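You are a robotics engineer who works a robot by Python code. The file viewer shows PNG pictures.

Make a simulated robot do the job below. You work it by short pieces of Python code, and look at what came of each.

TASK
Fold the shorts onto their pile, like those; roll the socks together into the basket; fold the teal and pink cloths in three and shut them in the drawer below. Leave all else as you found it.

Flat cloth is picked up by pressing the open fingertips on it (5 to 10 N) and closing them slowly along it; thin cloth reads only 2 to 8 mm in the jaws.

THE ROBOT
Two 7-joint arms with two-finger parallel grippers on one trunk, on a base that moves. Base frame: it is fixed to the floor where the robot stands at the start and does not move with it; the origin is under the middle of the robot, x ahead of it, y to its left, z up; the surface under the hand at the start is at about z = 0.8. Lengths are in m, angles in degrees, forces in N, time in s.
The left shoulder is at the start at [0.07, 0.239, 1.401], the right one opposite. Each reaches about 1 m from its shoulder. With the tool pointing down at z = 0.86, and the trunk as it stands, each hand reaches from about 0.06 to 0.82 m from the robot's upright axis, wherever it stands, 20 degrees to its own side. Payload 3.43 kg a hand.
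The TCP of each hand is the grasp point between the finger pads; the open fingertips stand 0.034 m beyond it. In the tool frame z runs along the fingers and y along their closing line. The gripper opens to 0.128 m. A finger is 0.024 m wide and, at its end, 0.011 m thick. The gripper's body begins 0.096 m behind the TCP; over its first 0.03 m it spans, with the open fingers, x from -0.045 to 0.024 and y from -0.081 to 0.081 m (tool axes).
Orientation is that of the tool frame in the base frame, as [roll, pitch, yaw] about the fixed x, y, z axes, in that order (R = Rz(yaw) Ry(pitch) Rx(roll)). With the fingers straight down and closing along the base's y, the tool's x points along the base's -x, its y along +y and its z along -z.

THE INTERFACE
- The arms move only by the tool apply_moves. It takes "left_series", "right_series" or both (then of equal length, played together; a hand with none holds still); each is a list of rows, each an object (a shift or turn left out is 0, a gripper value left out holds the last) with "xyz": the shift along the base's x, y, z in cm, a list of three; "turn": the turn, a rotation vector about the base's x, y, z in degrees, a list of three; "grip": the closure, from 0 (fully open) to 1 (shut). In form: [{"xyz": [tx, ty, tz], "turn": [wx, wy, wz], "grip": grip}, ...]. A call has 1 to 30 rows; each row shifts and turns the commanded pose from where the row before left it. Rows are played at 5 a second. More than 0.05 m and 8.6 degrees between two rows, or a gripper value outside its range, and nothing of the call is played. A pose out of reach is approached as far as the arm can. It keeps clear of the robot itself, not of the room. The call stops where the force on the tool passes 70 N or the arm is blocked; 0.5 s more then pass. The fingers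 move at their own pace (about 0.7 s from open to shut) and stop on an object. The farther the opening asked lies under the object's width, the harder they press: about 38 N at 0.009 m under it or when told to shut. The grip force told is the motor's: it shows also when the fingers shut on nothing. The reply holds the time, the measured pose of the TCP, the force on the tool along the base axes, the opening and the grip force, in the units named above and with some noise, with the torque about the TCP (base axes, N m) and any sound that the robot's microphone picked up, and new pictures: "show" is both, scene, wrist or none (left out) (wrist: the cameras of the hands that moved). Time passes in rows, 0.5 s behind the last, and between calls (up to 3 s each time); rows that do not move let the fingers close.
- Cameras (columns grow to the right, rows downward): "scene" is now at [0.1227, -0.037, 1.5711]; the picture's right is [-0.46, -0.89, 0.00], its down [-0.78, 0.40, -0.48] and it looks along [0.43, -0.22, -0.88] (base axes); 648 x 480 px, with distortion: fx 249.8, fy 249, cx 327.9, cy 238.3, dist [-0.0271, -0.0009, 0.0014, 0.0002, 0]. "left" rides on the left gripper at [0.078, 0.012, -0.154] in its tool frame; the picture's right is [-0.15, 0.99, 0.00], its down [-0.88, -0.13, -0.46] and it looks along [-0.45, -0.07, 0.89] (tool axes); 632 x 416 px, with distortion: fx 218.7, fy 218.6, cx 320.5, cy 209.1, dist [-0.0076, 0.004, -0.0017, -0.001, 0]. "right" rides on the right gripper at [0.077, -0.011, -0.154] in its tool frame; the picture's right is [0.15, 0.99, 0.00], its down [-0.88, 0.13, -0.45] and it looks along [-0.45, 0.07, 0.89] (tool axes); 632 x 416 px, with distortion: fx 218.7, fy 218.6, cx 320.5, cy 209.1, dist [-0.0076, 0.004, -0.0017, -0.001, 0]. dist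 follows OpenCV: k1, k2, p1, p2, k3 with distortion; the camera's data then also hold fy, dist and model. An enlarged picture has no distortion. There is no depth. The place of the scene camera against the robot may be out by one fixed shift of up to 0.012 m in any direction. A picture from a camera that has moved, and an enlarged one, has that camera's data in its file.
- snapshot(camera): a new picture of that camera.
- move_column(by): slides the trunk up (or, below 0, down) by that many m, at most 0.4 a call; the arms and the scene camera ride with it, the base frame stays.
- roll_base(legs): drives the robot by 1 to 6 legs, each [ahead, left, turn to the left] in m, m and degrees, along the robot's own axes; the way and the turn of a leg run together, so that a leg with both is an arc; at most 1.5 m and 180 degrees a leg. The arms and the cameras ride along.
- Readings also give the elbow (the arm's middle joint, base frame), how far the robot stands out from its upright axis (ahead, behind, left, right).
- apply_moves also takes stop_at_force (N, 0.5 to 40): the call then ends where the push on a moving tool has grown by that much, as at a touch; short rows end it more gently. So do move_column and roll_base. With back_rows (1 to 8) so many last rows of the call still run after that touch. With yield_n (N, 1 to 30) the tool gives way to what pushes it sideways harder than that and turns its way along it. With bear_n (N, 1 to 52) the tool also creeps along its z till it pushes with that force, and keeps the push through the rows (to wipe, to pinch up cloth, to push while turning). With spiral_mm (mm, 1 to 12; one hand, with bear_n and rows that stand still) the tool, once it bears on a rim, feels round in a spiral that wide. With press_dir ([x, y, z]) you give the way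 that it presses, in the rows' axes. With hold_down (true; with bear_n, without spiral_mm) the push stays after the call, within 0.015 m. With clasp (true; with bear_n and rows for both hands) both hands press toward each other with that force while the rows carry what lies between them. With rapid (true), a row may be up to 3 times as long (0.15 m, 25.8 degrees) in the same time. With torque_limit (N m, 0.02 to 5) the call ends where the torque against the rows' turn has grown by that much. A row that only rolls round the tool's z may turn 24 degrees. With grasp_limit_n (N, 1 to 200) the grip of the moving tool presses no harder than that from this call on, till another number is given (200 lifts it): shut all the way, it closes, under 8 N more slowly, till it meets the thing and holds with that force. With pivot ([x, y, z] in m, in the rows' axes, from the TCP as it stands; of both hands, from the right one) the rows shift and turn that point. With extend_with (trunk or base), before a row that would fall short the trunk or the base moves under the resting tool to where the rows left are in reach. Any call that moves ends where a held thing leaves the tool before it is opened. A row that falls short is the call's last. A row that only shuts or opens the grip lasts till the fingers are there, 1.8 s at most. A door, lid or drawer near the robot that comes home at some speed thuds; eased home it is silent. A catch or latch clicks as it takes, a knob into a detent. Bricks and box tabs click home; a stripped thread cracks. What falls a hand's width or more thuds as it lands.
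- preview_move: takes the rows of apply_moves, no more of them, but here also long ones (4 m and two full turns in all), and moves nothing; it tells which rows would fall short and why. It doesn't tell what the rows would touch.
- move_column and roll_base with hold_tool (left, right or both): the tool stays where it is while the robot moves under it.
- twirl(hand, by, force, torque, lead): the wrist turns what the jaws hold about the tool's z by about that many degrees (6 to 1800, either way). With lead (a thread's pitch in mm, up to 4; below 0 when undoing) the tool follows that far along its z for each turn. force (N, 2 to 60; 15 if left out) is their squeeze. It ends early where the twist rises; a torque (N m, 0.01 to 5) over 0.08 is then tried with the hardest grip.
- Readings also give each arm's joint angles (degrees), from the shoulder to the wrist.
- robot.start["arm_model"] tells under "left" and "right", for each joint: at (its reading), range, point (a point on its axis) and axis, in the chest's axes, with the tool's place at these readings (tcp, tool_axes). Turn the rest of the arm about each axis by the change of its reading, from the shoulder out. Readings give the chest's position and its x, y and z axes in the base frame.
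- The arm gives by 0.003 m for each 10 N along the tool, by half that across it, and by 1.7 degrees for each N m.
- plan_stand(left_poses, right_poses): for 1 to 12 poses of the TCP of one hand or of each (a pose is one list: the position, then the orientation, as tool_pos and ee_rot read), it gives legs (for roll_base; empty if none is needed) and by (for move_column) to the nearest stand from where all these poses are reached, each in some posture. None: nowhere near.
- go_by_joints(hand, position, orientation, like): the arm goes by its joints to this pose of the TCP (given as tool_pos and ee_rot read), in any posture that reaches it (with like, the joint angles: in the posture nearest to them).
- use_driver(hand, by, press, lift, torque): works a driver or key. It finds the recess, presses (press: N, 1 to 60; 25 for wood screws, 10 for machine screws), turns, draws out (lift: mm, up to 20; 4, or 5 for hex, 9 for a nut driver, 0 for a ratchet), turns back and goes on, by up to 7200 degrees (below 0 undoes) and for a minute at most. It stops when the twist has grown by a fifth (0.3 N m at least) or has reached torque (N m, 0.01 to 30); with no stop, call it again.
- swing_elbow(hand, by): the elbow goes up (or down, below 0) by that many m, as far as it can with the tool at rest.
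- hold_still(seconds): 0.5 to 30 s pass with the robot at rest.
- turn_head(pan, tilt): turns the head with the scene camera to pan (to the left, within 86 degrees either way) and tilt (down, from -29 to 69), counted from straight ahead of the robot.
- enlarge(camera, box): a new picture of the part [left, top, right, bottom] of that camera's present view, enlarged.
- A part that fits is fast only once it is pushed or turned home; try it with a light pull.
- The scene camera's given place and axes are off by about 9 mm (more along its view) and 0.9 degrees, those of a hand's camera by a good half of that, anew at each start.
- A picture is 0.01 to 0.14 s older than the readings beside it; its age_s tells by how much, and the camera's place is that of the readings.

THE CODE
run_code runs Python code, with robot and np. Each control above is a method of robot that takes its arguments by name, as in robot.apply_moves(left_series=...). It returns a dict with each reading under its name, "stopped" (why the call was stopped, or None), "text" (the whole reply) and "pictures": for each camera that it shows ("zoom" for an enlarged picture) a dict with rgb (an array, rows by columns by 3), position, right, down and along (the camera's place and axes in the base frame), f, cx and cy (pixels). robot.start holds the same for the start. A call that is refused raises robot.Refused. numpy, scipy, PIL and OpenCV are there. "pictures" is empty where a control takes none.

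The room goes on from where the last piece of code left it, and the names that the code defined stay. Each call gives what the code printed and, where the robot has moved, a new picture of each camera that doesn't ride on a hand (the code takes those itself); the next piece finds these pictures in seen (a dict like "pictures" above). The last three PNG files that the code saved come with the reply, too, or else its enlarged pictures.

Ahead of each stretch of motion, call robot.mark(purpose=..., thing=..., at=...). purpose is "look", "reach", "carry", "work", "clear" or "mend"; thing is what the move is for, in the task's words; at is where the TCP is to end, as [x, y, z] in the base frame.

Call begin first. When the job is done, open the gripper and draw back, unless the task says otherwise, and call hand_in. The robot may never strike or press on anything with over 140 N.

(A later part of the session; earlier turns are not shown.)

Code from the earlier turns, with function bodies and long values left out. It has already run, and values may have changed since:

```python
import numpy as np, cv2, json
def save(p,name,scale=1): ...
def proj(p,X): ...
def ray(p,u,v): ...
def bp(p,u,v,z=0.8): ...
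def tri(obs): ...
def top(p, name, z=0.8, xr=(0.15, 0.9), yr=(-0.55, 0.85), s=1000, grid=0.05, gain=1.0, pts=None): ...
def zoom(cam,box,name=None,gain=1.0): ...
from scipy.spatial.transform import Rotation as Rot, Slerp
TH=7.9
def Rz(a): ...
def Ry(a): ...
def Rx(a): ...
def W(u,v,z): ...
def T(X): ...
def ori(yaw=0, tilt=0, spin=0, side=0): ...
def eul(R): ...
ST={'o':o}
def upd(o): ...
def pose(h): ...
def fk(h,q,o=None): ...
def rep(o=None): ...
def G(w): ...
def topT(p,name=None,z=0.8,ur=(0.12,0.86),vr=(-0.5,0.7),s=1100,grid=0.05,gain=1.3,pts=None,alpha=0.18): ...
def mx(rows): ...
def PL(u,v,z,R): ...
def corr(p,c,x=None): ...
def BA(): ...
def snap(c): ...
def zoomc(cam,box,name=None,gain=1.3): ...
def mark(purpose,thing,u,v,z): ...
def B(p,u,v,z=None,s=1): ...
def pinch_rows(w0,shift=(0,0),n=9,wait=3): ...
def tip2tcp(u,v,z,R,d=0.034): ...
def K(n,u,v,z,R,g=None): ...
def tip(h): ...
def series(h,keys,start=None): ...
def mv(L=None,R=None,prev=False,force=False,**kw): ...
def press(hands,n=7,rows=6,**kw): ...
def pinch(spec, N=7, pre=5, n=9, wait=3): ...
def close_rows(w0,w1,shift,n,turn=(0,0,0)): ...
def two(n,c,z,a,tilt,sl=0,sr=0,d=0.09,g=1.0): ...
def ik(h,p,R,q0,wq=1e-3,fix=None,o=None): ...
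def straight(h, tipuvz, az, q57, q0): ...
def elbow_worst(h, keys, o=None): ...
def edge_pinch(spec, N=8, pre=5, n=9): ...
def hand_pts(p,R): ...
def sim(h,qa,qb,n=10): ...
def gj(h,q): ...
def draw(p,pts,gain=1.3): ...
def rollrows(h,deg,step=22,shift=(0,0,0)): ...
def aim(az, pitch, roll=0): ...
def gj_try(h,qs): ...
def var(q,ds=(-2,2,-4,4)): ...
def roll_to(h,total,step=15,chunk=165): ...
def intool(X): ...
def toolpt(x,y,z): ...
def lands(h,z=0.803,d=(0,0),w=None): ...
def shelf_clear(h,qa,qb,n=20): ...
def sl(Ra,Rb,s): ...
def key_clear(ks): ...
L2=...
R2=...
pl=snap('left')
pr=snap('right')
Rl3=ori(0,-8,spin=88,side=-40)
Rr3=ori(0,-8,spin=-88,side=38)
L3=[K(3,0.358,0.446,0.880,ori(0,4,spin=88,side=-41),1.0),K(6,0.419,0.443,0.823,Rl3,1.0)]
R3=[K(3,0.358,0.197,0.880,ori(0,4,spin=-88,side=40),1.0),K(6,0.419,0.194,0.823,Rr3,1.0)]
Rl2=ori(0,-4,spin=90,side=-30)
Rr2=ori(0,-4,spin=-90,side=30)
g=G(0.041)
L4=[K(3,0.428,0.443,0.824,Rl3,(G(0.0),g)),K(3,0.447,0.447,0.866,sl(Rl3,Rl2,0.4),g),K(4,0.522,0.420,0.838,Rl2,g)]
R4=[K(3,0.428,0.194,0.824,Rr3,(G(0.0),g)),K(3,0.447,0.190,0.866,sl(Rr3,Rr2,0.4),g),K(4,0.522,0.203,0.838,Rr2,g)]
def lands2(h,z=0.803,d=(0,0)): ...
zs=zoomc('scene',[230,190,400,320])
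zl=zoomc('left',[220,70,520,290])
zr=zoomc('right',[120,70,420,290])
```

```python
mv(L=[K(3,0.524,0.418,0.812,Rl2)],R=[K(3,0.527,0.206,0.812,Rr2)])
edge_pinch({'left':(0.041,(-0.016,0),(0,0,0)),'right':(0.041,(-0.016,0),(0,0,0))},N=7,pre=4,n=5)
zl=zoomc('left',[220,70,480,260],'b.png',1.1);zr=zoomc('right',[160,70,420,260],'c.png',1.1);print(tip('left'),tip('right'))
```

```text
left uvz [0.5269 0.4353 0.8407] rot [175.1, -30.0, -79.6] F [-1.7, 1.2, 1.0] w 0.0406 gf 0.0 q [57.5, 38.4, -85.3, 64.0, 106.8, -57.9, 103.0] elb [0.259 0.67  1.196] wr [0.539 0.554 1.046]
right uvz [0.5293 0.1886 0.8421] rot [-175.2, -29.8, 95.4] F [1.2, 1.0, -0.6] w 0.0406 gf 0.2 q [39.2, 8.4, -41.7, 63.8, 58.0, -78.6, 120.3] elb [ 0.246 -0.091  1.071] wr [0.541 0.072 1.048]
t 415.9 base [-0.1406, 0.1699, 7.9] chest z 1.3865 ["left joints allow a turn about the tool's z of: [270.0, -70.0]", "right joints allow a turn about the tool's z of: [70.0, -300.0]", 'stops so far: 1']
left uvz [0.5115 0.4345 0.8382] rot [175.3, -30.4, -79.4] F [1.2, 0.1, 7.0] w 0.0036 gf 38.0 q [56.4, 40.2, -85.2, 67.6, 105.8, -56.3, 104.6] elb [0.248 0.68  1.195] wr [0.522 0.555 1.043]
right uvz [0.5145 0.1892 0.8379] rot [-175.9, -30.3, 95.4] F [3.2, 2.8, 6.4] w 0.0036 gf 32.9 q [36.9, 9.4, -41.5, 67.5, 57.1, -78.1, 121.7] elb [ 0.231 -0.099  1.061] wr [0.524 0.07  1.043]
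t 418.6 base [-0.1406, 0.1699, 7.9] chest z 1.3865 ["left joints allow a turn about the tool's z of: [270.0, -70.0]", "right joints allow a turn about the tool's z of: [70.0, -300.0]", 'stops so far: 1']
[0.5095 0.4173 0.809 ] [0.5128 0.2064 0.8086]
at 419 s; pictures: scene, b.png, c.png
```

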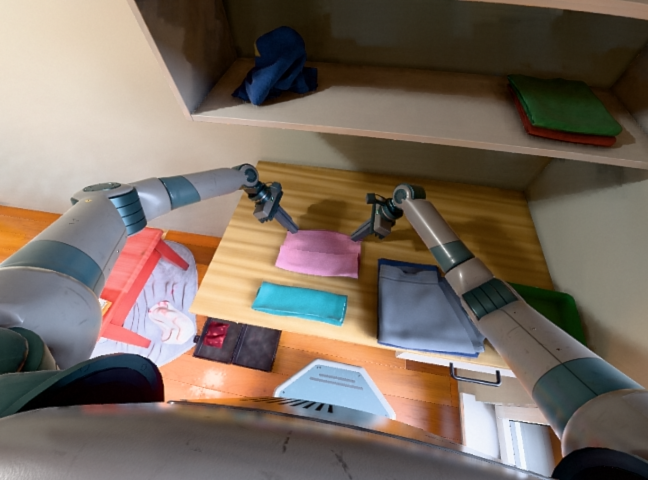

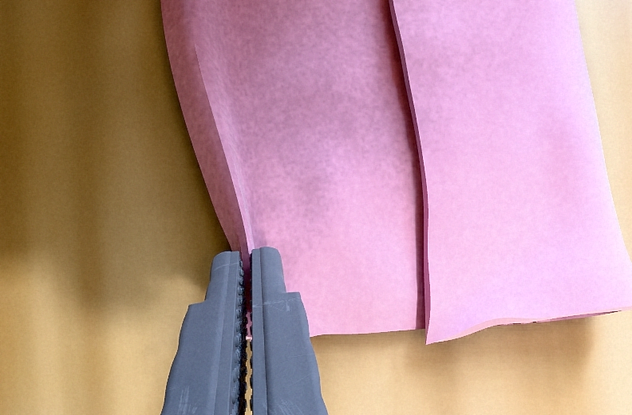

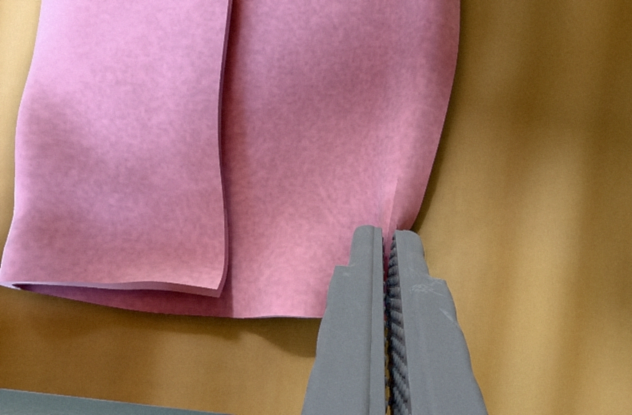

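```python
print(tip('left'),tip('right'),ST['o']['clock'])
L5=[K(5,0.451,0.419,0.872,ori(0,2,spin=90,side=-30),1.0),K(2,0.421,0.419,0.869,ori(0,7,spin=90,side=-30),1.0),K(4,0.373,0.419,0.833,ori(0,16,spin=90,side=-30),1.0)]
R5=[K(5,0.454,0.205,0.872,ori(0,2,spin=-90,side=30),1.0),K(2,0.424,0.205,0.869,ori(0,7,spin=-90,side=30),1.0),K(4,0.376,0.205,0.833,ori(0,16,spin=-90,side=30),1.0)]
mark('work','pink cloth',*L5[-1][1])
mv(L=L5,R=R5)
zs=zoomc('scene',[230,190,400,320]);zl=zoomc('left',[190,70,450,260],'b.png',1.1);zr=zoomc('right',[190,70,450,260],'c.png',1.1)
topT(zs,'a.png',z=0.812,ur=(0.26,0.60),vr=(0.10,0.54),s=1900,grid=0.02);print(tip('left'),tip('right'))
```

```text
[0.5095 0.4173 0.809 ] [0.5128 0.2064 0.8086] 418.6
left uvz [0.3633 0.4362 0.8587] rot [-162.0, -28.3, -91.0] F [-1.9, -0.8, 0.6] w 0.0036 gf 37.6 q [46.7, 61.1, -89.8, 110.5, 61.3, -30.8, 138.7] elb [0.127 0.789 1.224] wr [0.305 0.554 1.058]
right uvz [0.3659 0.189  0.8569] rot [162.3, -28.2, 106.7] F [0.9, 3.8, -0.7] w 0.0036 gf 32.3 q [16.0, 20.5, -46.4, 109.8, 34.0, -72.5, 136.9] elb [ 0.09  -0.178  1.   ] wr [0.308 0.074 1.056]
t 421.5 base [-0.1406, 0.1699, 7.9] chest z 1.386 ["left joints allow a turn about the tool's z of: [360.0, -40.0]", "right joints allow a turn about the tool's z of: [70.0, -360.0]", 'stops so far: 1']
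[0.3713 0.4194 0.8302] [0.3738 0.2057 0.8284]
at 421 s; pictures: scene, b.png, c.png, a.png
```

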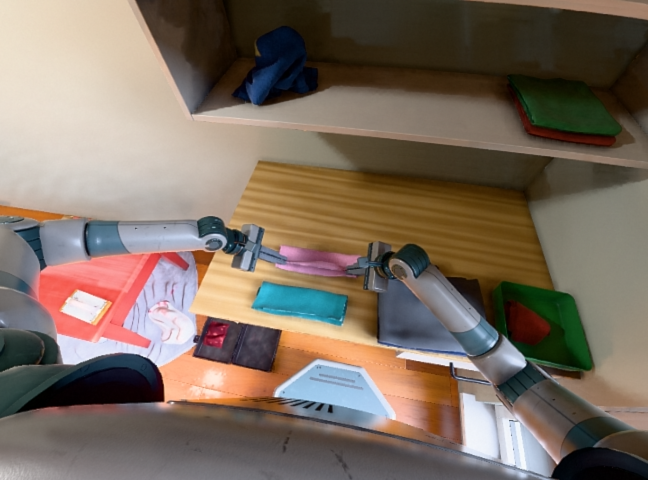

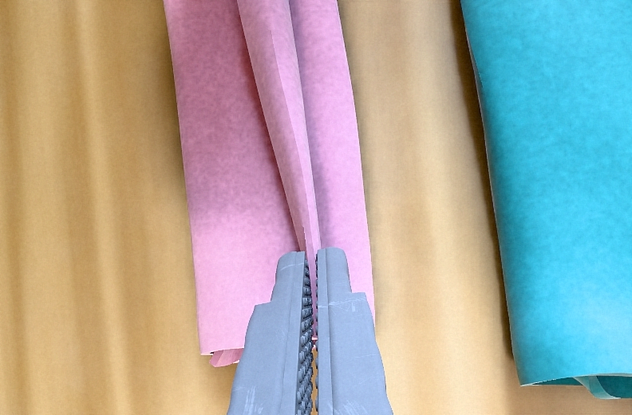

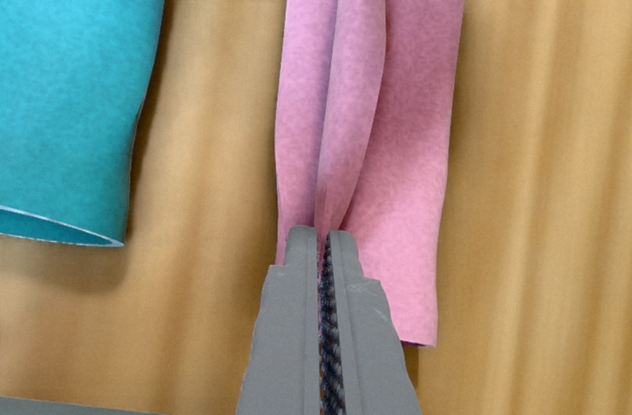

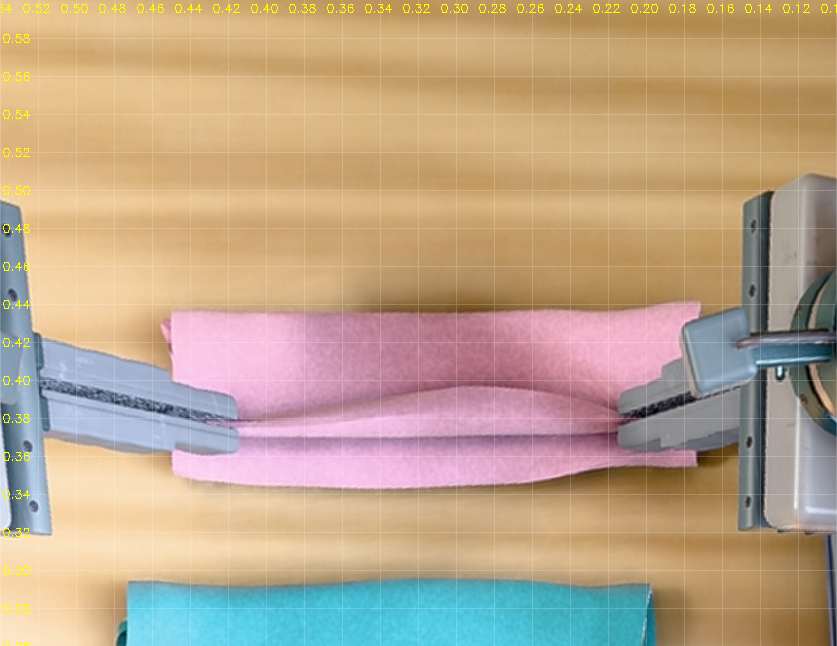

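```python
g=G(0.032)
Ra=ori(0,36,spin=90,side=-28);Rb=ori(0,36,spin=-90,side=28)
L6=[K(3,0.370,0.417,0.835,Ra,1.0),K(3,0.363,0.417,0.837,Ra,(G(0.0),g)),K(4,0.335,0.425,0.895,ori(0,36,spin=80,side=-24),g)]
R6=[K(3,0.372,0.208,0.834,Rb,1.0),K(3,0.365,0.208,0.836,Rb,(G(0.0),g)),K(4,0.337,0.195,0.895,ori(0,40,spin=-88,side=22),g)]
print(key_clear(R6),[np.round(hand_pts(W(*k[1]),k[2])[3:],3).tolist() for k in R6[:1]])
mark('clear','pink cloth',*L6[-1][1])
mv(L=L6,R=R6)
zs=zoomc('scene',[230,210,400,340]);zl=zoomc('left',[120,40,460,290],'b.png',1.1);zr=zoomc('right',[190,40,530,290],'c.png',1.1)
topT(zs,'a.png',z=0.812,ur=(0.16,0.50),vr=(0.10,0.54),s=1900,grid=0.02);print(tip('left'),tip('right'))
```

```text
[(0.272, 0.81), (0.275, 0.812), (0.265, 0.869)] [[[0.384, 0.105, 0.963], [0.246, 0.105, 0.863], [0.365, 0.166, 0.989], [0.227, 0.166, 0.889], [0.247, 0.208, 1.006]]]
left uvz [0.3163 0.4394 0.92  ] rot [-139.4, -13.1, -104.7] F [-3.1, 2.6, -0.4] w 0.0322 gf 0.1 q [15.1, 66.7, -61.2, 130.7, 15.6, -39.5, 150.3] elb [0.02  0.811 1.2  ] wr [0.187 0.537 1.095]
right uvz [0.3171 0.1811 0.9197] rot [137.2, -15.5, 113.9] F [0.7, 1.0, -1.6] w 0.0316 gf 0.0 q [3.2, 20.3, -50.3, 129.0, -2.5, -73.2, 137.4] elb [-0.002 -0.175  0.978] wr [0.172 0.093 1.088]
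t 424.7 base [-0.1406, 0.1699, 7.9] chest z 1.386 ["left joints allow a turn about the tool's z of: [360.0, -120.0]", "right joints allow a turn about the tool's z of: [80.0, -360.0]", 'stops so far: 1']
[0.3345 0.4255 0.8949] [0.3375 0.1939 0.8957]
at 425 s; pictures: scene, b.png, c.png, a.png
```

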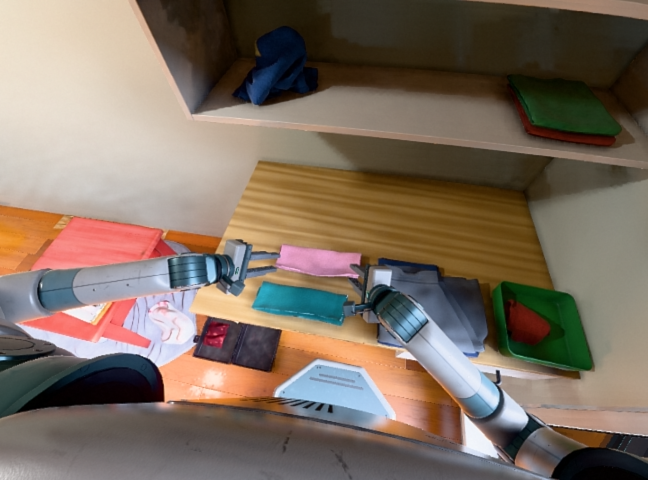

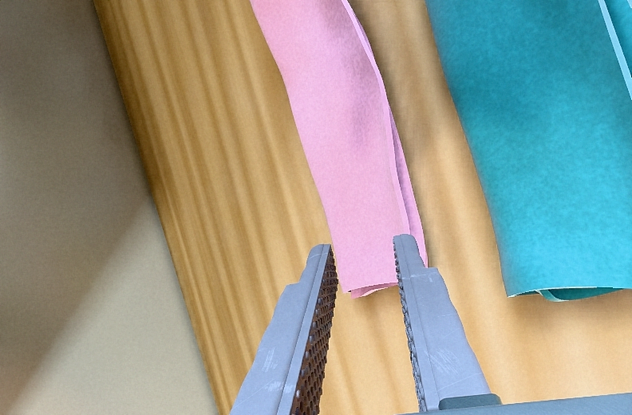

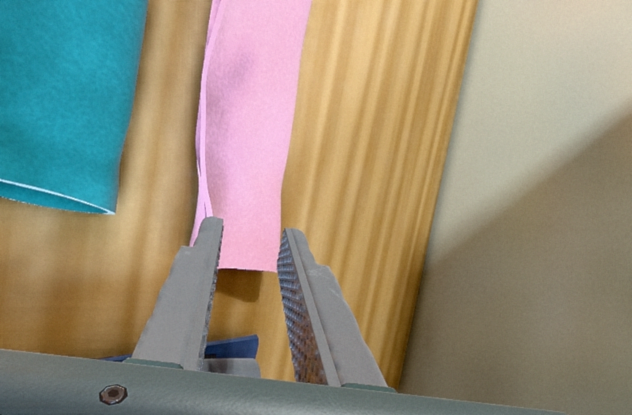

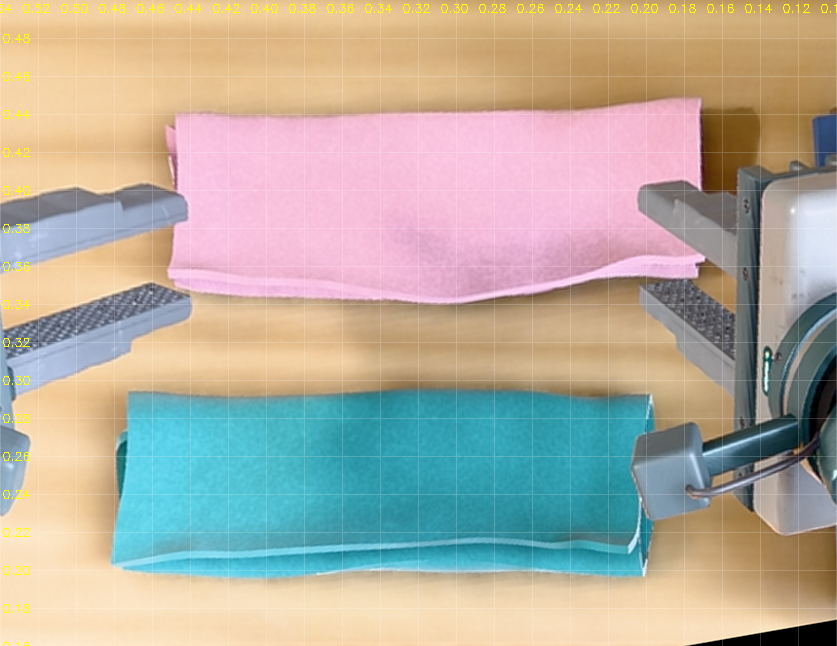

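```python
mark('reach','drawer',0.11,-0.22,0.725)
o=upd(robot.roll_base(legs=[[-0.28,-0.01,0]]));rep(o)
print(T([*o['robot x, y, heading'][:2],0]))
ps=snap('scene');save(ps,'a.png',1.6)
```

```text
left uvz [0.0373 0.4295 0.9196] rot [-139.1, -13.0, -104.8] F [-3.5, 1.9, -0.3] w 0.0322 gf 0.0 q [14.8, 66.6, -61.0, 130.7, 15.0, -39.5, 150.5] elb [-0.259  0.802  1.199] wr [-0.093  0.527  1.094]
right uvz [0.0383 0.1717 0.9195] rot [137.2, -15.5, 113.9] F [0.6, 0.6, -1.4] w 0.0316 gf 0.1 q [3.3, 20.3, -50.3, 129.0, -2.4, -73.2, 137.4] elb [-0.28  -0.185  0.978] wr [-0.106  0.084  1.088]
t 427.4 base [-0.4174, 0.1244, 8.1] chest z 1.386 ['stops so far: 1']
[-0.39634055  0.18058873  0.        ]
at 427 s; pictures: scene, a.png
```

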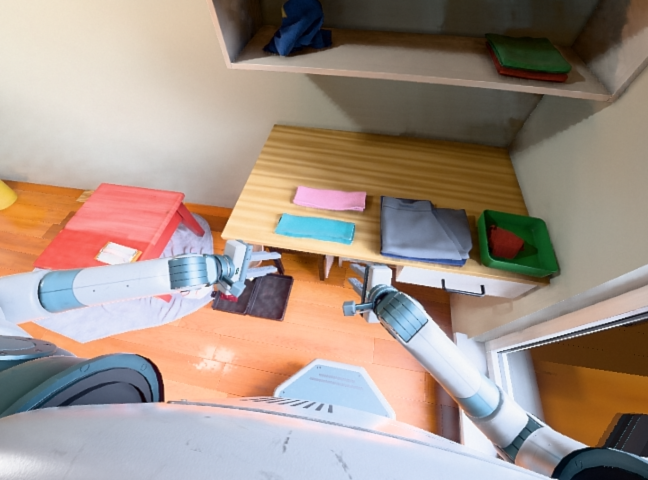

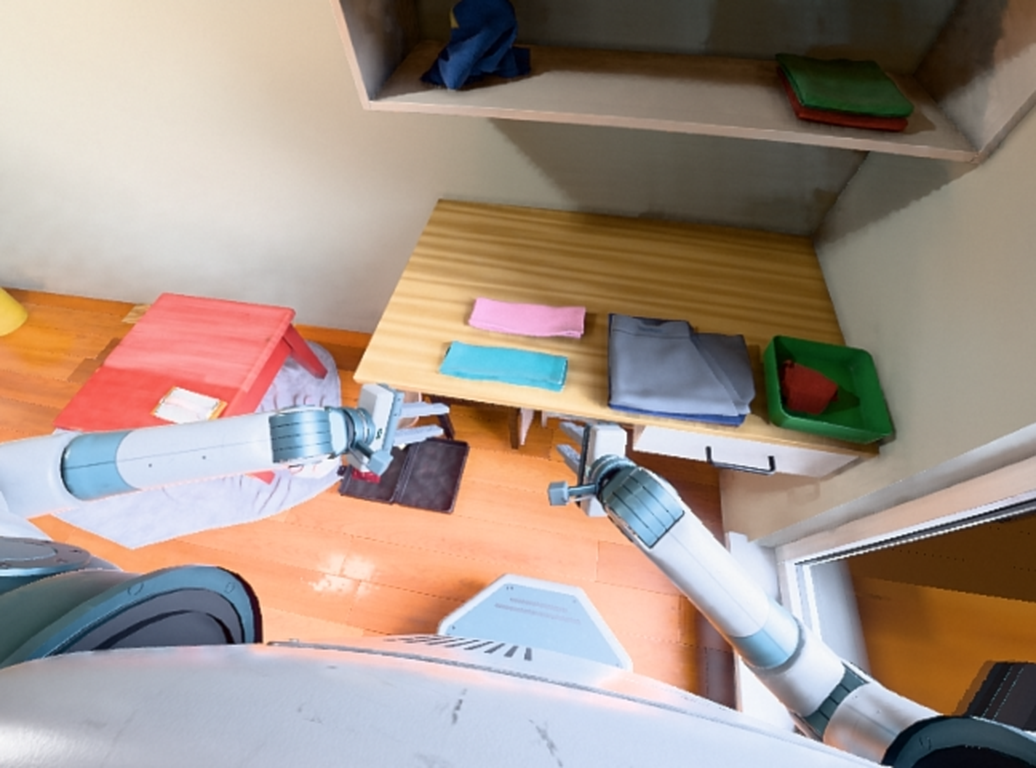

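```python
zh=zoomc('scene',[385,235,565,330],'a.png',1.1)
zu=zoomc('scene',[240,220,420,330],'b.png',1.4)
save(draw(zh,[(0.132,-0.154,0.715),(0.132,-0.285,0.715),(0.163,0.0,0.801),(0.163,-0.46,0.801)],1.1),'a.png')
pr=snap('right');save(pr,'c.png',1.4)
```

```text
at 427 s; pictures: b.png, a.png, c.png
```

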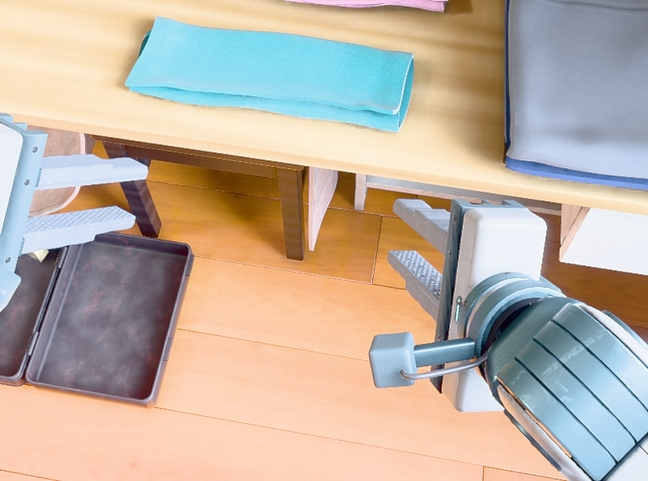

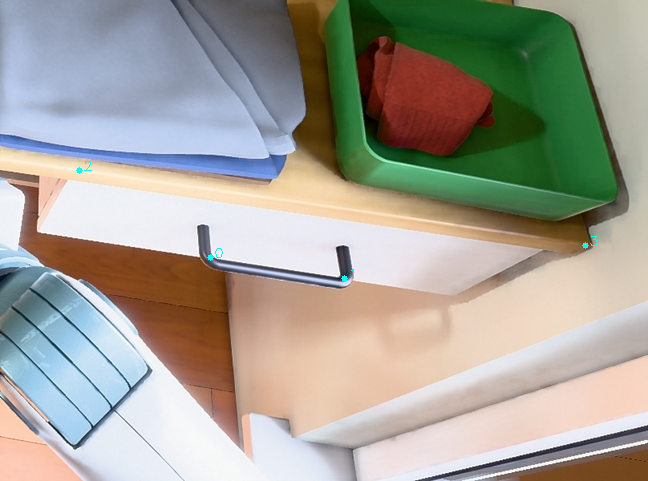

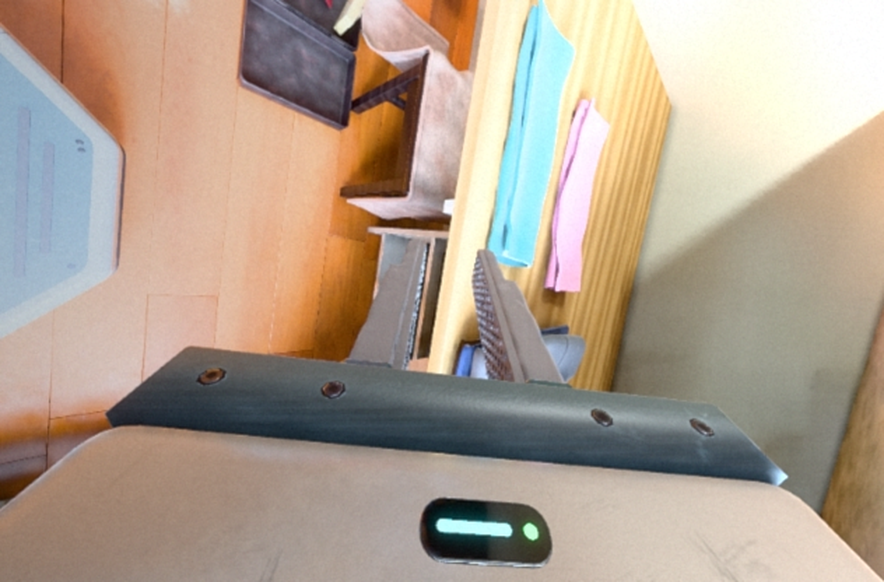

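```python
Rh=ori(0,63,spin=-90)
Rr0=pose('right')[1];Rl0=pose('left')[1];Rlp=ori(-3,24,side=-9)
Rk=[K(6,0.06,-0.03,0.85,sl(Rr0,Rh,0.55),G(0.036)),K(6,0.085,-0.218,0.736,Rh,G(0.036))]
Lk=[K(6,0.15,0.44,0.90,sl(Rl0,Rlp,0.5),G(0.056)),K(6,0.245,0.463,0.875,Rlp,G(0.056))]
print(elbow_worst('right',Rk))
if mv(L=Lk,R=Rk,prev=True):
    mark('reach','drawer',*tip2tcp(0.147,-0.218,0.705,Rh))
    mv(L=Lk,R=Rk)
    zr=zoomc('right',[180,60,460,260]);save(draw(zr,[(0.132,-0.154,0.715),(0.132,-0.285,0.715)],1.1),'a.png')
    zl=zoomc('left',[160,40,460,260],'b.png',1.1);zh=zoomc('scene',[385,235,565,330],'c.png',1.1)
```

```text
[(0.41, [-0.21, -0.39, 1.14], [-0.15, -0.08, 1.01]), (0.58, [-0.24, -0.4, 1.13], [-0.16, -0.22, 0.86])]
12 {'left_series': (1.95, 6.75), 'right_series': (4.24, 2.88)} every row is in reach
left uvz [0.2316 0.4692 0.9059] rot [-171.0, 24.1, -175.1] F [-2.4, 1.4, -0.5] w 0.0563 gf 0.0 q [58.6, 53.1, -88.1, 101.4, 50.6, -49.4, 54.8] elb [-0.082  0.742  1.239] wr [0.135 0.512 1.12 ]
right uvz [ 0.0548 -0.2179  0.7517] rot [117.1, -0.1, 98.0] F [-1.7, 0.7, -1.3] w 0.0356 gf 0.1 q [-24.3, 25.3, -5.1, 93.8, -32.0, -7.2, 147.3] elb [-0.455 -0.241  1.019] wr [-0.157 -0.218  0.861]
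t 431.2 base [-0.4173, 0.1245, 8.1] chest z 1.386 ["left joints allow a turn about the tool's z of: [270.0, -200.0]", "right joints allow a turn about the tool's z of: [160.0, -360.0]", 'stops so far: 1']
at 431 s; pictures: scene, a.png, b.png, c.png
```

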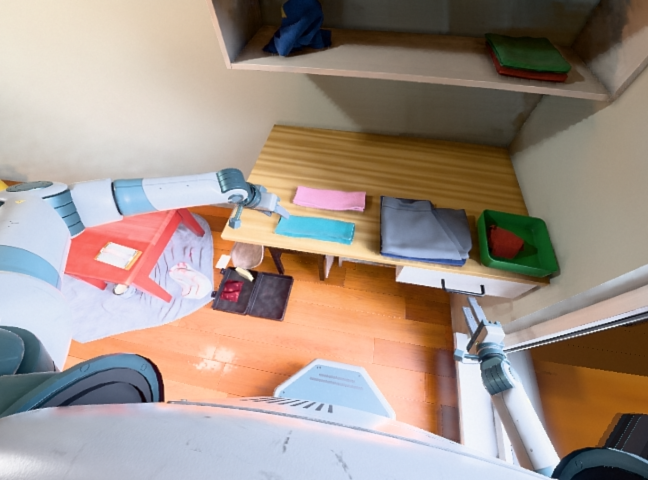

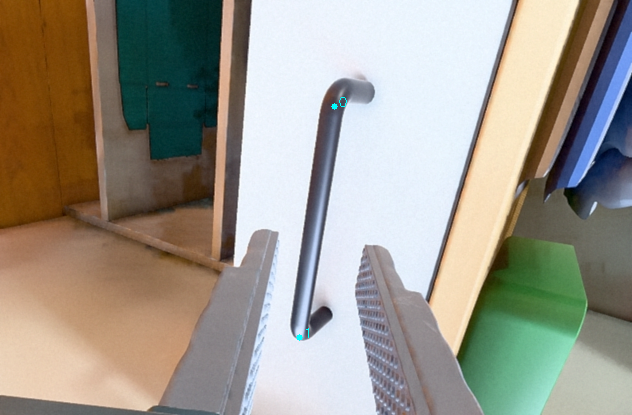

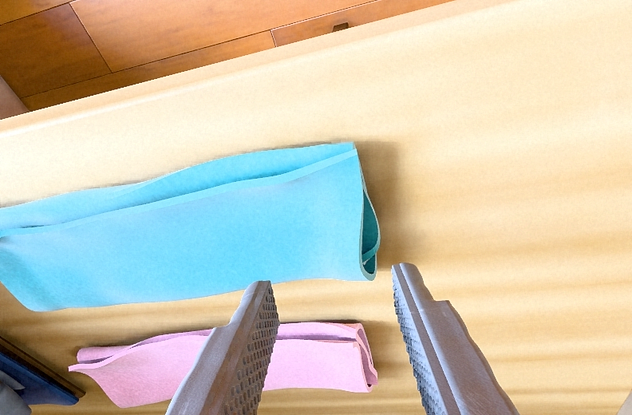

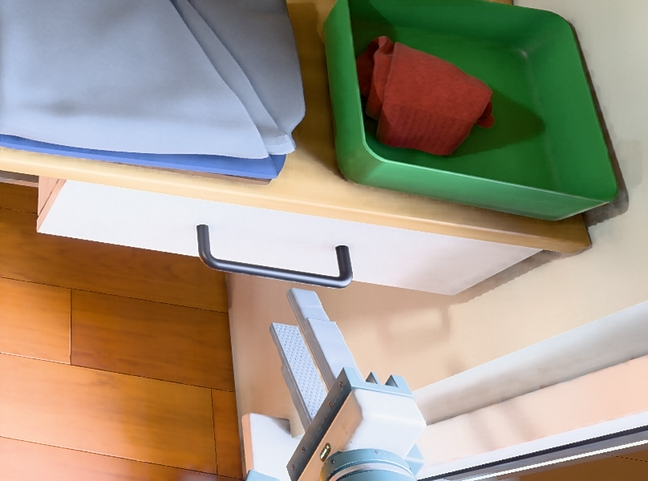

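```python
for a,b in (((370,92),(202,229)),((326,314),(342,250)),((337,93),(210,260)),((300,332),(343,281))):
    X,e=tri([(zr,*a),(zh,*b)]);print(np.round(T(X),4),e)
# bar line: intersect right-camera rays with plane through the scene-camera line
n=np.cross(ray(zh,225,266),ray(zh,330,282));
for q in ((328,130),(315,210),(302,300)):
    d=ray(zr,*q);t=(np.array(zh['position'])-zr['position'])@n/(d@n);print('bar',np.round(T(zr['position']+t*d),4))
def onu(p,a,b,u):
    d=T(ray(p,a,b));c=T(p['position']);return np.round(c+d*(u-c[0])/d[0],4)
print(onu(zh,38,232,0.168),onu(zh,453,295,0.168),onu(zh,65,181,0.168),onu(zh,540,252,0.168),onu(zr,246,60,0.168),onu(zr,470,150,0.168))
```

```text
[ 0.1595 -0.1455  0.7211] [array([0.1, 0.3]), array([-0.3, -0. ])]
[ 0.1619 -0.2827  0.7183] [array([-0.1,  4.4]), array([-3.4, -1.1])]
[ 0.1266 -0.1498  0.7186] [array([1.6, 5.2]), array([-2.5,  0.4])]
[ 0.1287 -0.2809  0.7164] [array([-0.2,  3. ]), array([-2.1, -0.8])]
bar [ 0.1243 -0.1641  0.7167]
bar [ 0.1248 -0.2035  0.7159]
bar [ 0.125  -0.256   0.7161]
[0.168  0.0033 0.6326] [ 0.168  -0.4423  0.6369] [0.168  0.005  0.7652] [ 0.168  -0.4457  0.7652] [ 0.168  -0.1398  0.6366] [ 0.168  -0.1639  0.7773]
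at 431 s; pictures: none, as the robot has not moved
```

```python
ok=mv(R=[K(4,0.140,-0.216,0.7097,Rh),K(10,-0.16,-0.216,0.7097,Rh)],prev=True)
if ok:
    mv(R=[K(4,0.140,-0.216,0.7097,Rh)])
    o=upd(robot.apply_moves(right_series=[{'grip':1.0}]));rep(o)
    zr=zoomc('right',[200,100,440,260],'a.png',1.1)
```

```text
14 {'right_series': (4.16, 0.04)} every row is in reach
left uvz [0.2314 0.4694 0.9058] rot [-171.0, 24.2, -175.1] F [-2.6, 1.5, 0.1] w 0.0563 gf 0.1 q [58.6, 53.2, -88.0, 101.5, 50.6, -49.4, 54.9] elb [-0.082  0.742  1.239] wr [0.136 0.513 1.121]
right uvz [ 0.11   -0.2161  0.7241] rot [117.0, -0.1, 97.6] F [-0.9, 0.9, -1.2] w 0.0356 gf 0.0 q [-15.4, 23.1, -7.0, 83.7, -31.0, -5.1, 145.0] elb [-0.398 -0.225  0.997] wr [-0.103 -0.215  0.833]
t 433.3 base [-0.4173, 0.1245, 8.1] chest z 1.386 ["right joints allow a turn about the tool's z of: [160.0, -360.0]", 'stops so far: 1']
left uvz [0.2316 0.4691 0.9059] rot [-171.0, 24.1, -175.2] F [-2.6, 1.3, 0.1] w 0.0563 gf 0.0 q [58.6, 53.2, -88.0, 101.6, 50.5, -49.4, 54.9] elb [-0.082  0.742  1.239] wr [0.135 0.512 1.121]
right uvz [ 0.1092 -0.2161  0.7225] rot [117.3, 0.3, 97.7] F [-2.9, 1.6, -1.7] w 0.0118 gf 38.0 q [-15.4, 23.1, -7.2, 83.7, -31.1, -5.3, 144.9] elb [-0.398 -0.225  0.997] wr [-0.103 -0.214  0.832]
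t 434.0 base [-0.4173, 0.1245, 8.1] chest z 1.3859 ["right joints allow a turn about the tool's z of: [160.0, -360.0]", 'stops so far: 1']
at 434 s; pictures: scene, a.png
```

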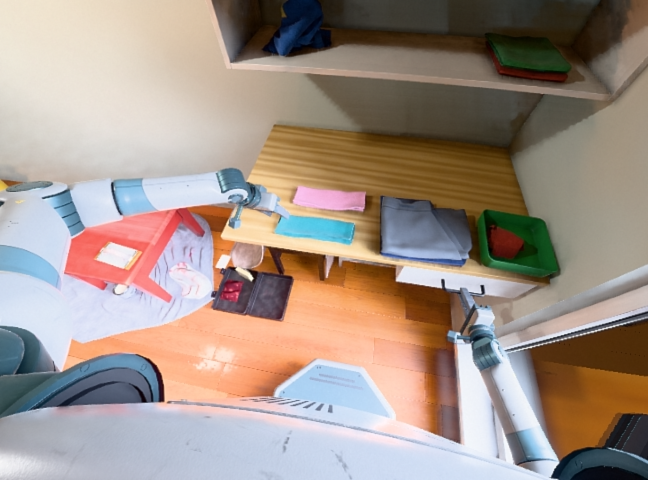

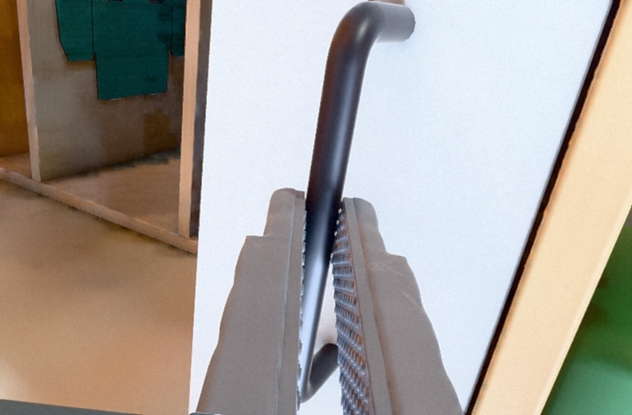

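```python
def urows(du,n,ease=True):
    w=np.ones(n)
    if ease and n>=4: w[0]=w[-1]=0.5
    w=w/w.sum()
    return [{'xyz':[float(a) for a in W(du*x,0,0)*100]} for x in w]
p0=T(pose('right')[0]);HANDLE0=p0.copy()
mark('work','drawer',p0[0]-0.28,p0[1],p0[2])
o=upd(robot.apply_moves(right_series=urows(-0.02,4,False),stop_at_force=35));rep(o)
if not o['stopped'] and np.linalg.norm(o['right_wrist_force'])<25 and o['right_width']>0.009:
    o=upd(robot.apply_moves(right_series=urows(-0.20,11),yield_n=10));rep(o)
zh=zoomc('scene',[370,230,600,400],'a.png',1.2)
```

```text
left uvz [0.2322 0.4693 0.9055] rot [-171.0, 24.1, -175.1] F [-2.0, 0.7, -0.4] w 0.0563 gf 0.0 q [58.5, 53.3, -88.0, 101.8, 50.4, -49.5, 55.0] elb [-0.081  0.743  1.239] wr [0.136 0.512 1.119]
right uvz [ 0.0966 -0.2163  0.7224] rot [116.9, 0.4, 97.8] F [13.1, 4.9, -7.1] w 0.0118 gf 38.0 q [-17.4, 22.2, -5.4, 84.7, -31.4, -4.0, 143.9] elb [-0.411 -0.22   0.997] wr [-0.116 -0.215  0.83 ]
t 435.2 base [-0.4172, 0.1245, 8.1] chest z 1.3859 ["right joints allow a turn about the tool's z of: [160.0, -360.0]", 'stops so far: 1']
left uvz [0.2321 0.4687 0.9055] rot [-171.0, 24.1, -175.2] F [-2.1, 1.0, -0.2] w 0.0563 gf 0.1 q [58.6, 53.2, -88.0, 101.5, 50.5, -49.4, 54.9] elb [-0.081  0.741  1.239] wr [0.136 0.512 1.12 ]
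right uvz [-0.1028 -0.2174  0.7225] rot [116.7, 0.4, 97.8] F [13.1, -0.1, -7.2] w 0.0118 gf 37.7 q [-40.2, 12.5, 9.4, 93.0, -30.2, 12.0, 133.6] elb [-0.568 -0.159  1.047] wr [-0.316 -0.216  0.83 ]
t 437.9 base [-0.4173, 0.1244, 8.1] chest z 1.3859 ["right joints allow a turn about the tool's z of: [120.0, -340.0]", 'stops so far: 1']
at 438 s; pictures: scene, a.png
```

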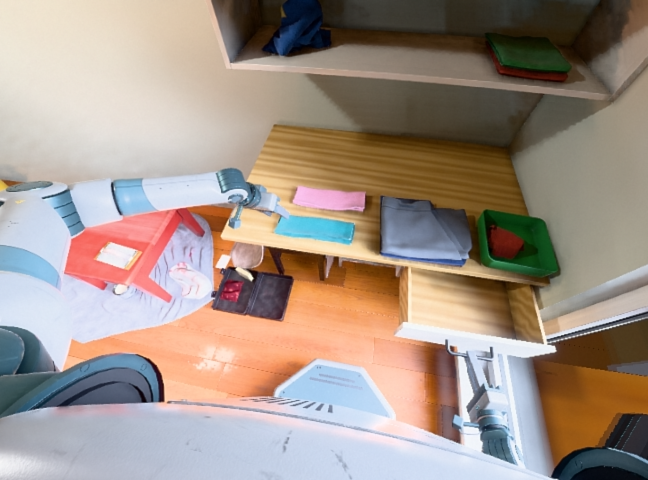

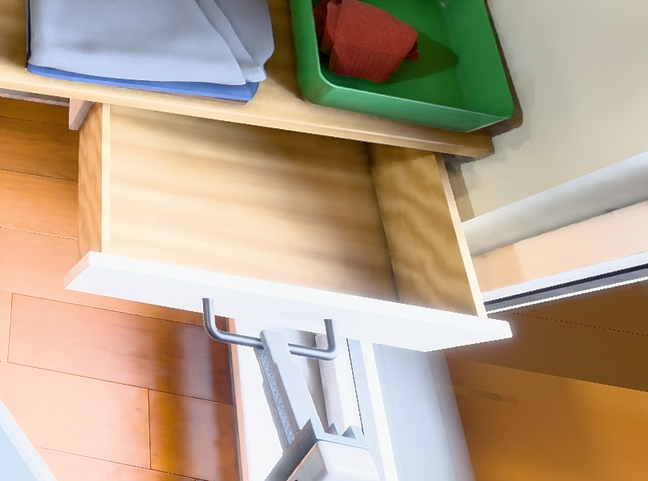

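```python
o=upd(robot.apply_moves(right_series=urows(-0.08,8,False),stop_at_force=14));rep(o)
zh=zoomc('scene',[370,240,610,418],'a.png',1.2);pr=snap('right');save(pr,'b.png',1.3)
topT(zh,'c.png',z=0.77,ur=(-0.2,0.2),vr=(-0.5,0.05),s=1500,grid=0.02);
```

```text
left uvz [0.2319 0.4689 0.9054] rot [-171.0, 24.1, -175.2] F [-2.3, 0.8, -0.3] w 0.0563 gf 0.2 q [58.6, 53.2, -88.0, 101.5, 50.6, -49.4, 54.8] elb [-0.082  0.742  1.239] wr [0.136 0.512 1.12 ]
right uvz [-0.1829 -0.2178  0.7225] rot [116.8, 0.4, 97.8] F [12.5, 0.0, -7.4] w 0.0118 gf 38.0 q [-47.1, 8.3, 14.3, 92.0, -29.5, 21.1, 130.3] elb [-0.612 -0.13   1.075] wr [-0.396 -0.216  0.83 ]
t 441.6 base [-0.4173, 0.1245, 8.1] chest z 1.3855 ["right joints allow a turn about the tool's z of: [120.0, -180.0]", 'stops so far: 1']
at 442 s; pictures: scene, a.png, b.png, c.png
```

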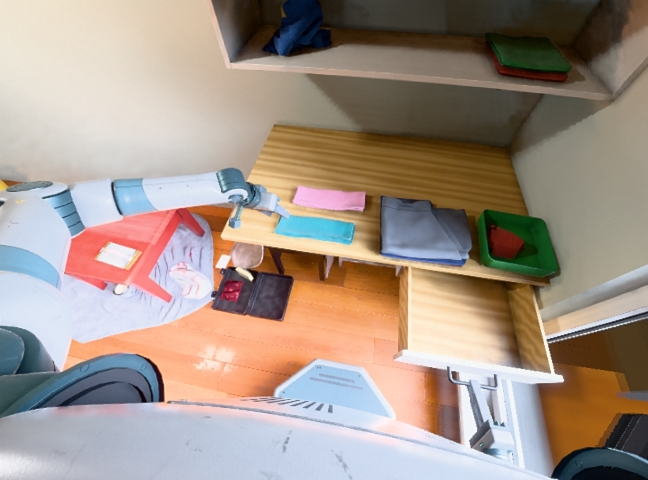

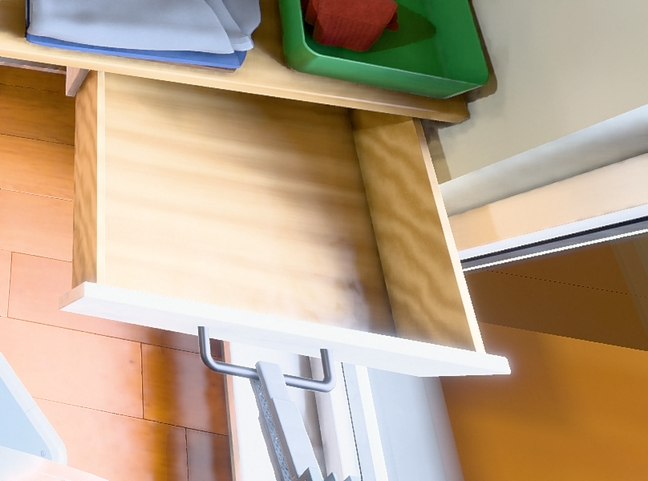

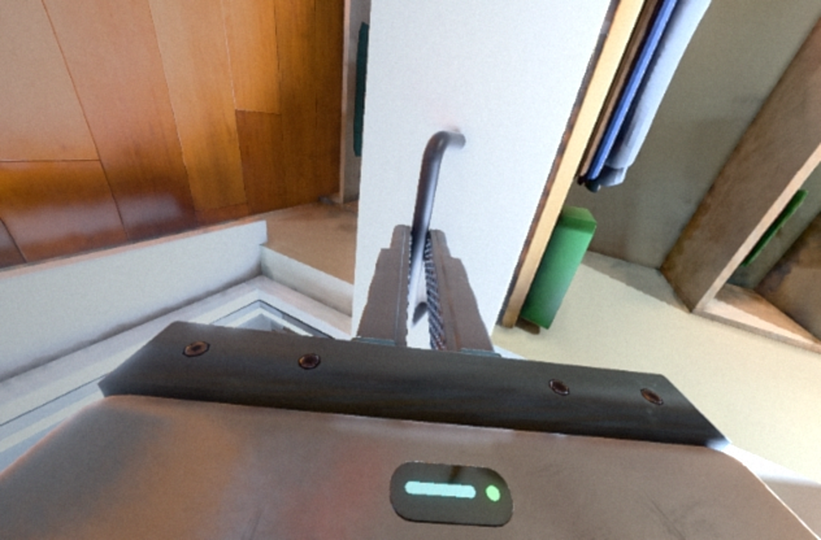

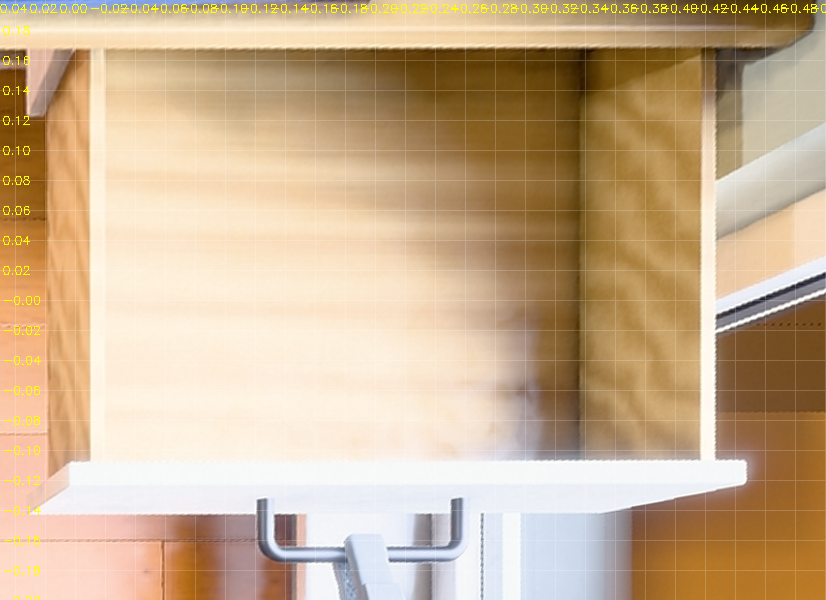

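```python
c=T(zh['position']);print('cam',c)
for ztop in (0.755,0.765):
    a=B(zh,447,240,z=ztop);l=B(zh,105,180,z=ztop);print(ztop,a,l)
    d=T(ray(zh,375,240));print(' floor',c+d*(a[1]-c[1])/d[1])
    d=T(ray(zh,74,180));lo=B(zh,97,180,z=ztop);print(' left wall bottom',c+d*(lo[1]-c[1])/d[1])
def P6(u,v,z,R): return [float(a) for a in W(*tip2tcp(u,v,z,R))]+eul(R)
LP=[P6(0.245,0.44,0.81,ori(0,16,side=-8)),P6(0.392,0.41,0.81,ori(0,31,side=-8)),P6(-0.025,-0.117,0.662,ori(0,16,side=-3)),P6(0.09,-0.117,0.662,ori(0,31,side=-3))]
RP=[P6(0.245,0.235,0.81,ori(0,16,side=8)),P6(0.395,0.21,0.81,ori(0,31,side=8)),P6(-0.025,-0.32,0.662,ori(0,16,side=3)),P6(0.09,-0.32,0.662,ori(0,31,side=3))]
for idx in ([0,1,2,3],[0,2],[1,3],[0,1],[2,3]):
    r=robot.plan_stand(left_poses=[LP[i] for i in idx],right_poses=[RP[i] for i in idx]);print(idx,r['text'][:300])
```

```text
cam [-0.25588276  0.192441    1.56465251]
0.755 [ 0.0167 -0.43    0.755 ] [ 0.0206 -0.0236  0.755 ]
 floor [ 0.04220761 -0.43        0.62727774]
 left wall bottom [ 0.05659923 -0.0136      0.62546178]
0.765 [ 0.0134 -0.4223  0.765 ] [ 0.0172 -0.021   0.765 ]
 floor [ 0.03852004 -0.4223      0.63887367]
 left wall bottom [ 0.05265607 -0.011       0.63731329]
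[0, 1, 2, 3] legs: [[0.075, -0.075, 0.0]]
by: -0.2
[0, 2] legs: [[0.075, -0.075, 0.0]]
by: -0.1
[1, 3] legs: [[0.075, -0.075, 0.0]]
by: -0.2
[0, 1] legs: [[0.075, 0.0, 0.0]]
by: -0.1
[2, 3] legs: [[0.0, -0.075, 0.0]]
by: -0.2
at 442 s; pictures: scene
```

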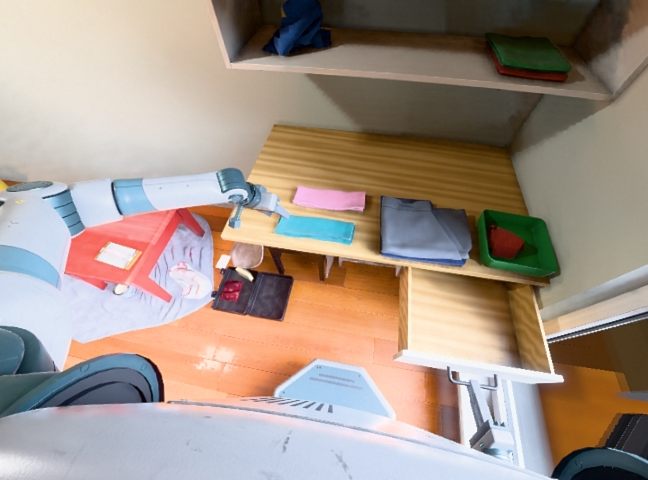

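```python
def emu(P,cand):
    bu,bv,hd,dz=cand;o=ST['o'];x,y,h0=o['robot x, y, heading']
    p=np.array(P[:3]);R=Rot.from_euler('xyz',P[3:],degrees=True).as_matrix()
    M=Rz(h0-(TH+hd));q=M@(p-W(bu,bv,0))+np.array([x,y,-dz])
    return [float(a) for a in q]+eul(M@R)
def worst(P,cand):
    bu,bv,hd,dz=cand;S=np.array([bu,bv,1.386+dz])+Rz(hd)@np.array([0.07,-0.239,0])
    R=Rot.from_euler('xyz',P[3:],degrees=True).as_matrix();Wr=T(np.array(P[:3])-0.238*R[:,2])
    d=np.linalg.norm(Wr-S);a=(0.429**2-0.338**2+d*d)/(2*d);r=np.sqrt(max(0.429**2-a*a,0));n=(Wr-S)/d;e=np.array([0,-1.,0]);e=e-n*(e@n);e/=np.linalg.norm(e)
    return np.round(S+a*n+r*e,2)
for cand in [(-0.396,0.18,0,0),(-0.396,0.18,0,-0.06),(-0.36,0.18,0,0),(-0.36,0.18,-10,-0.06),(-0.36,0.16,-12,-0.1),(-0.34,0.18,-15,-0.08),(-0.32,0.2,-20,-0.08),(-0.32,0.2,-20,-0.12),(-0.396,0.18,-25,0),(-0.396,0.18,-25,-0.06),(-0.36,0.18,-25,-0.06),(-0.36,0.18,-30,0)]:
    res=[]
    for i in range(4):
        s=''
        for k,PP in (('left_poses',LP),('right_poses',RP)):
            r=robot.plan_stand(**{k:[emu(PP[i],cand)]});s+='Y' if (r.get('legs')==[] and not r.get('by')) else 'n'
        res.append(s)
    print(cand,res,worst(RP[2],cand),worst(RP[3],cand))
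```

```text
(-0.396, 0.18, 0, 0) ['Yn', 'nn', 'nY', 'nn'] [-0.24 -0.44  1.21] [-0.21 -0.42  1.18]
(-0.396, 0.18, 0, -0.06) ['YY', 'nn', 'nY', 'nY'] [-0.25 -0.46  1.2 ] [-0.22 -0.44  1.16]
(-0.36, 0.18, 0, 0) ['YY', 'nn', 'nY', 'nY'] [-0.22 -0.45  1.22] [-0.19 -0.43  1.19]
(-0.36, 0.18, -10, -0.06) ['Yn', 'Yn', 'nY', 'nY'] [-0.26 -0.47  1.19] [-0.22 -0.45  1.16]
(-0.36, 0.16, -12, -0.1) ['Yn', 'Yn', 'YY', 'nY'] [-0.26 -0.49  1.17] [-0.23 -0.48  1.14]
(-0.34, 0.18, -15, -0.08) ['YY', 'Yn', 'nY', 'nY'] [-0.26 -0.47  1.19] [-0.23 -0.46  1.15]
(-0.32, 0.2, -20, -0.08) ['Yn', 'Yn', 'nY', 'nY'] [-0.27 -0.46  1.19] [-0.23 -0.44  1.16]
(-0.32, 0.2, -20, -0.12) ['YY', 'Yn', 'YY', 'nY'] [-0.28 -0.46  1.18] [-0.24 -0.45  1.15]
(-0.396, 0.18, -25, 0) ['Yn', 'Yn', 'nn', 'nn'] [-0.29 -0.42  1.19] [-0.26 -0.38  1.16]
(-0.396, 0.18, -25, -0.06) ['Yn', 'Yn', 'nY', 'nn'] [-0.3  -0.44  1.17] [-0.27 -0.42  1.14]
(-0.36, 0.18, -25, -0.06) ['Yn', 'Yn', 'nY', 'nY'] [-0.29 -0.45  1.18] [-0.25 -0.43  1.15]
(-0.36, 0.18, -30, 0) ['Yn', 'Yn', 'nn', 'nn'] [-0.29 -0.42  1.19] [-0.25 -0.39  1.16]
at 442 s; pictures: scene
```

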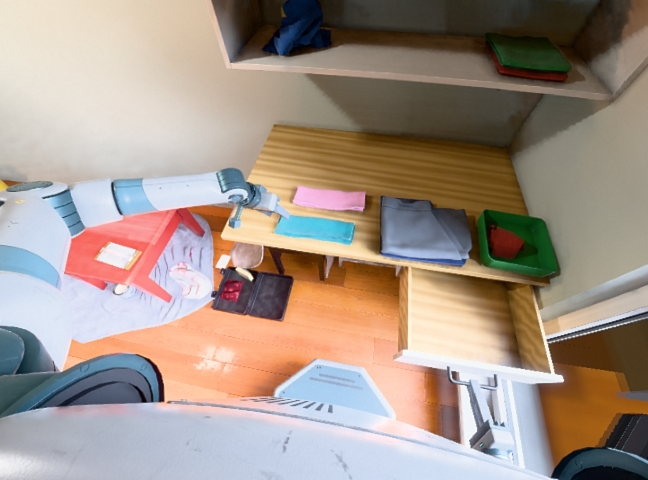

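```python
robot.mark(purpose='look',thing='drawer',at=[float(a) for a in pose('right')[0]])
o=upd(robot.turn_head(pan=-38,tilt=50))
ps=snap('scene');save(draw(ps,[(-0.26,-0.54,1.18),(-0.26,-0.54,0.8),(-0.26,-0.54,0.0),(0.105,-0.47,1.18),(0.105,-0.47,0.0),(0.052,-0.542,1.18),(0.052,-0.542,0.3),(-0.45,-0.54,1.05)],1.1),'a.png',1.7)
```

```text
at 443 s; pictures: scene, a.png
```

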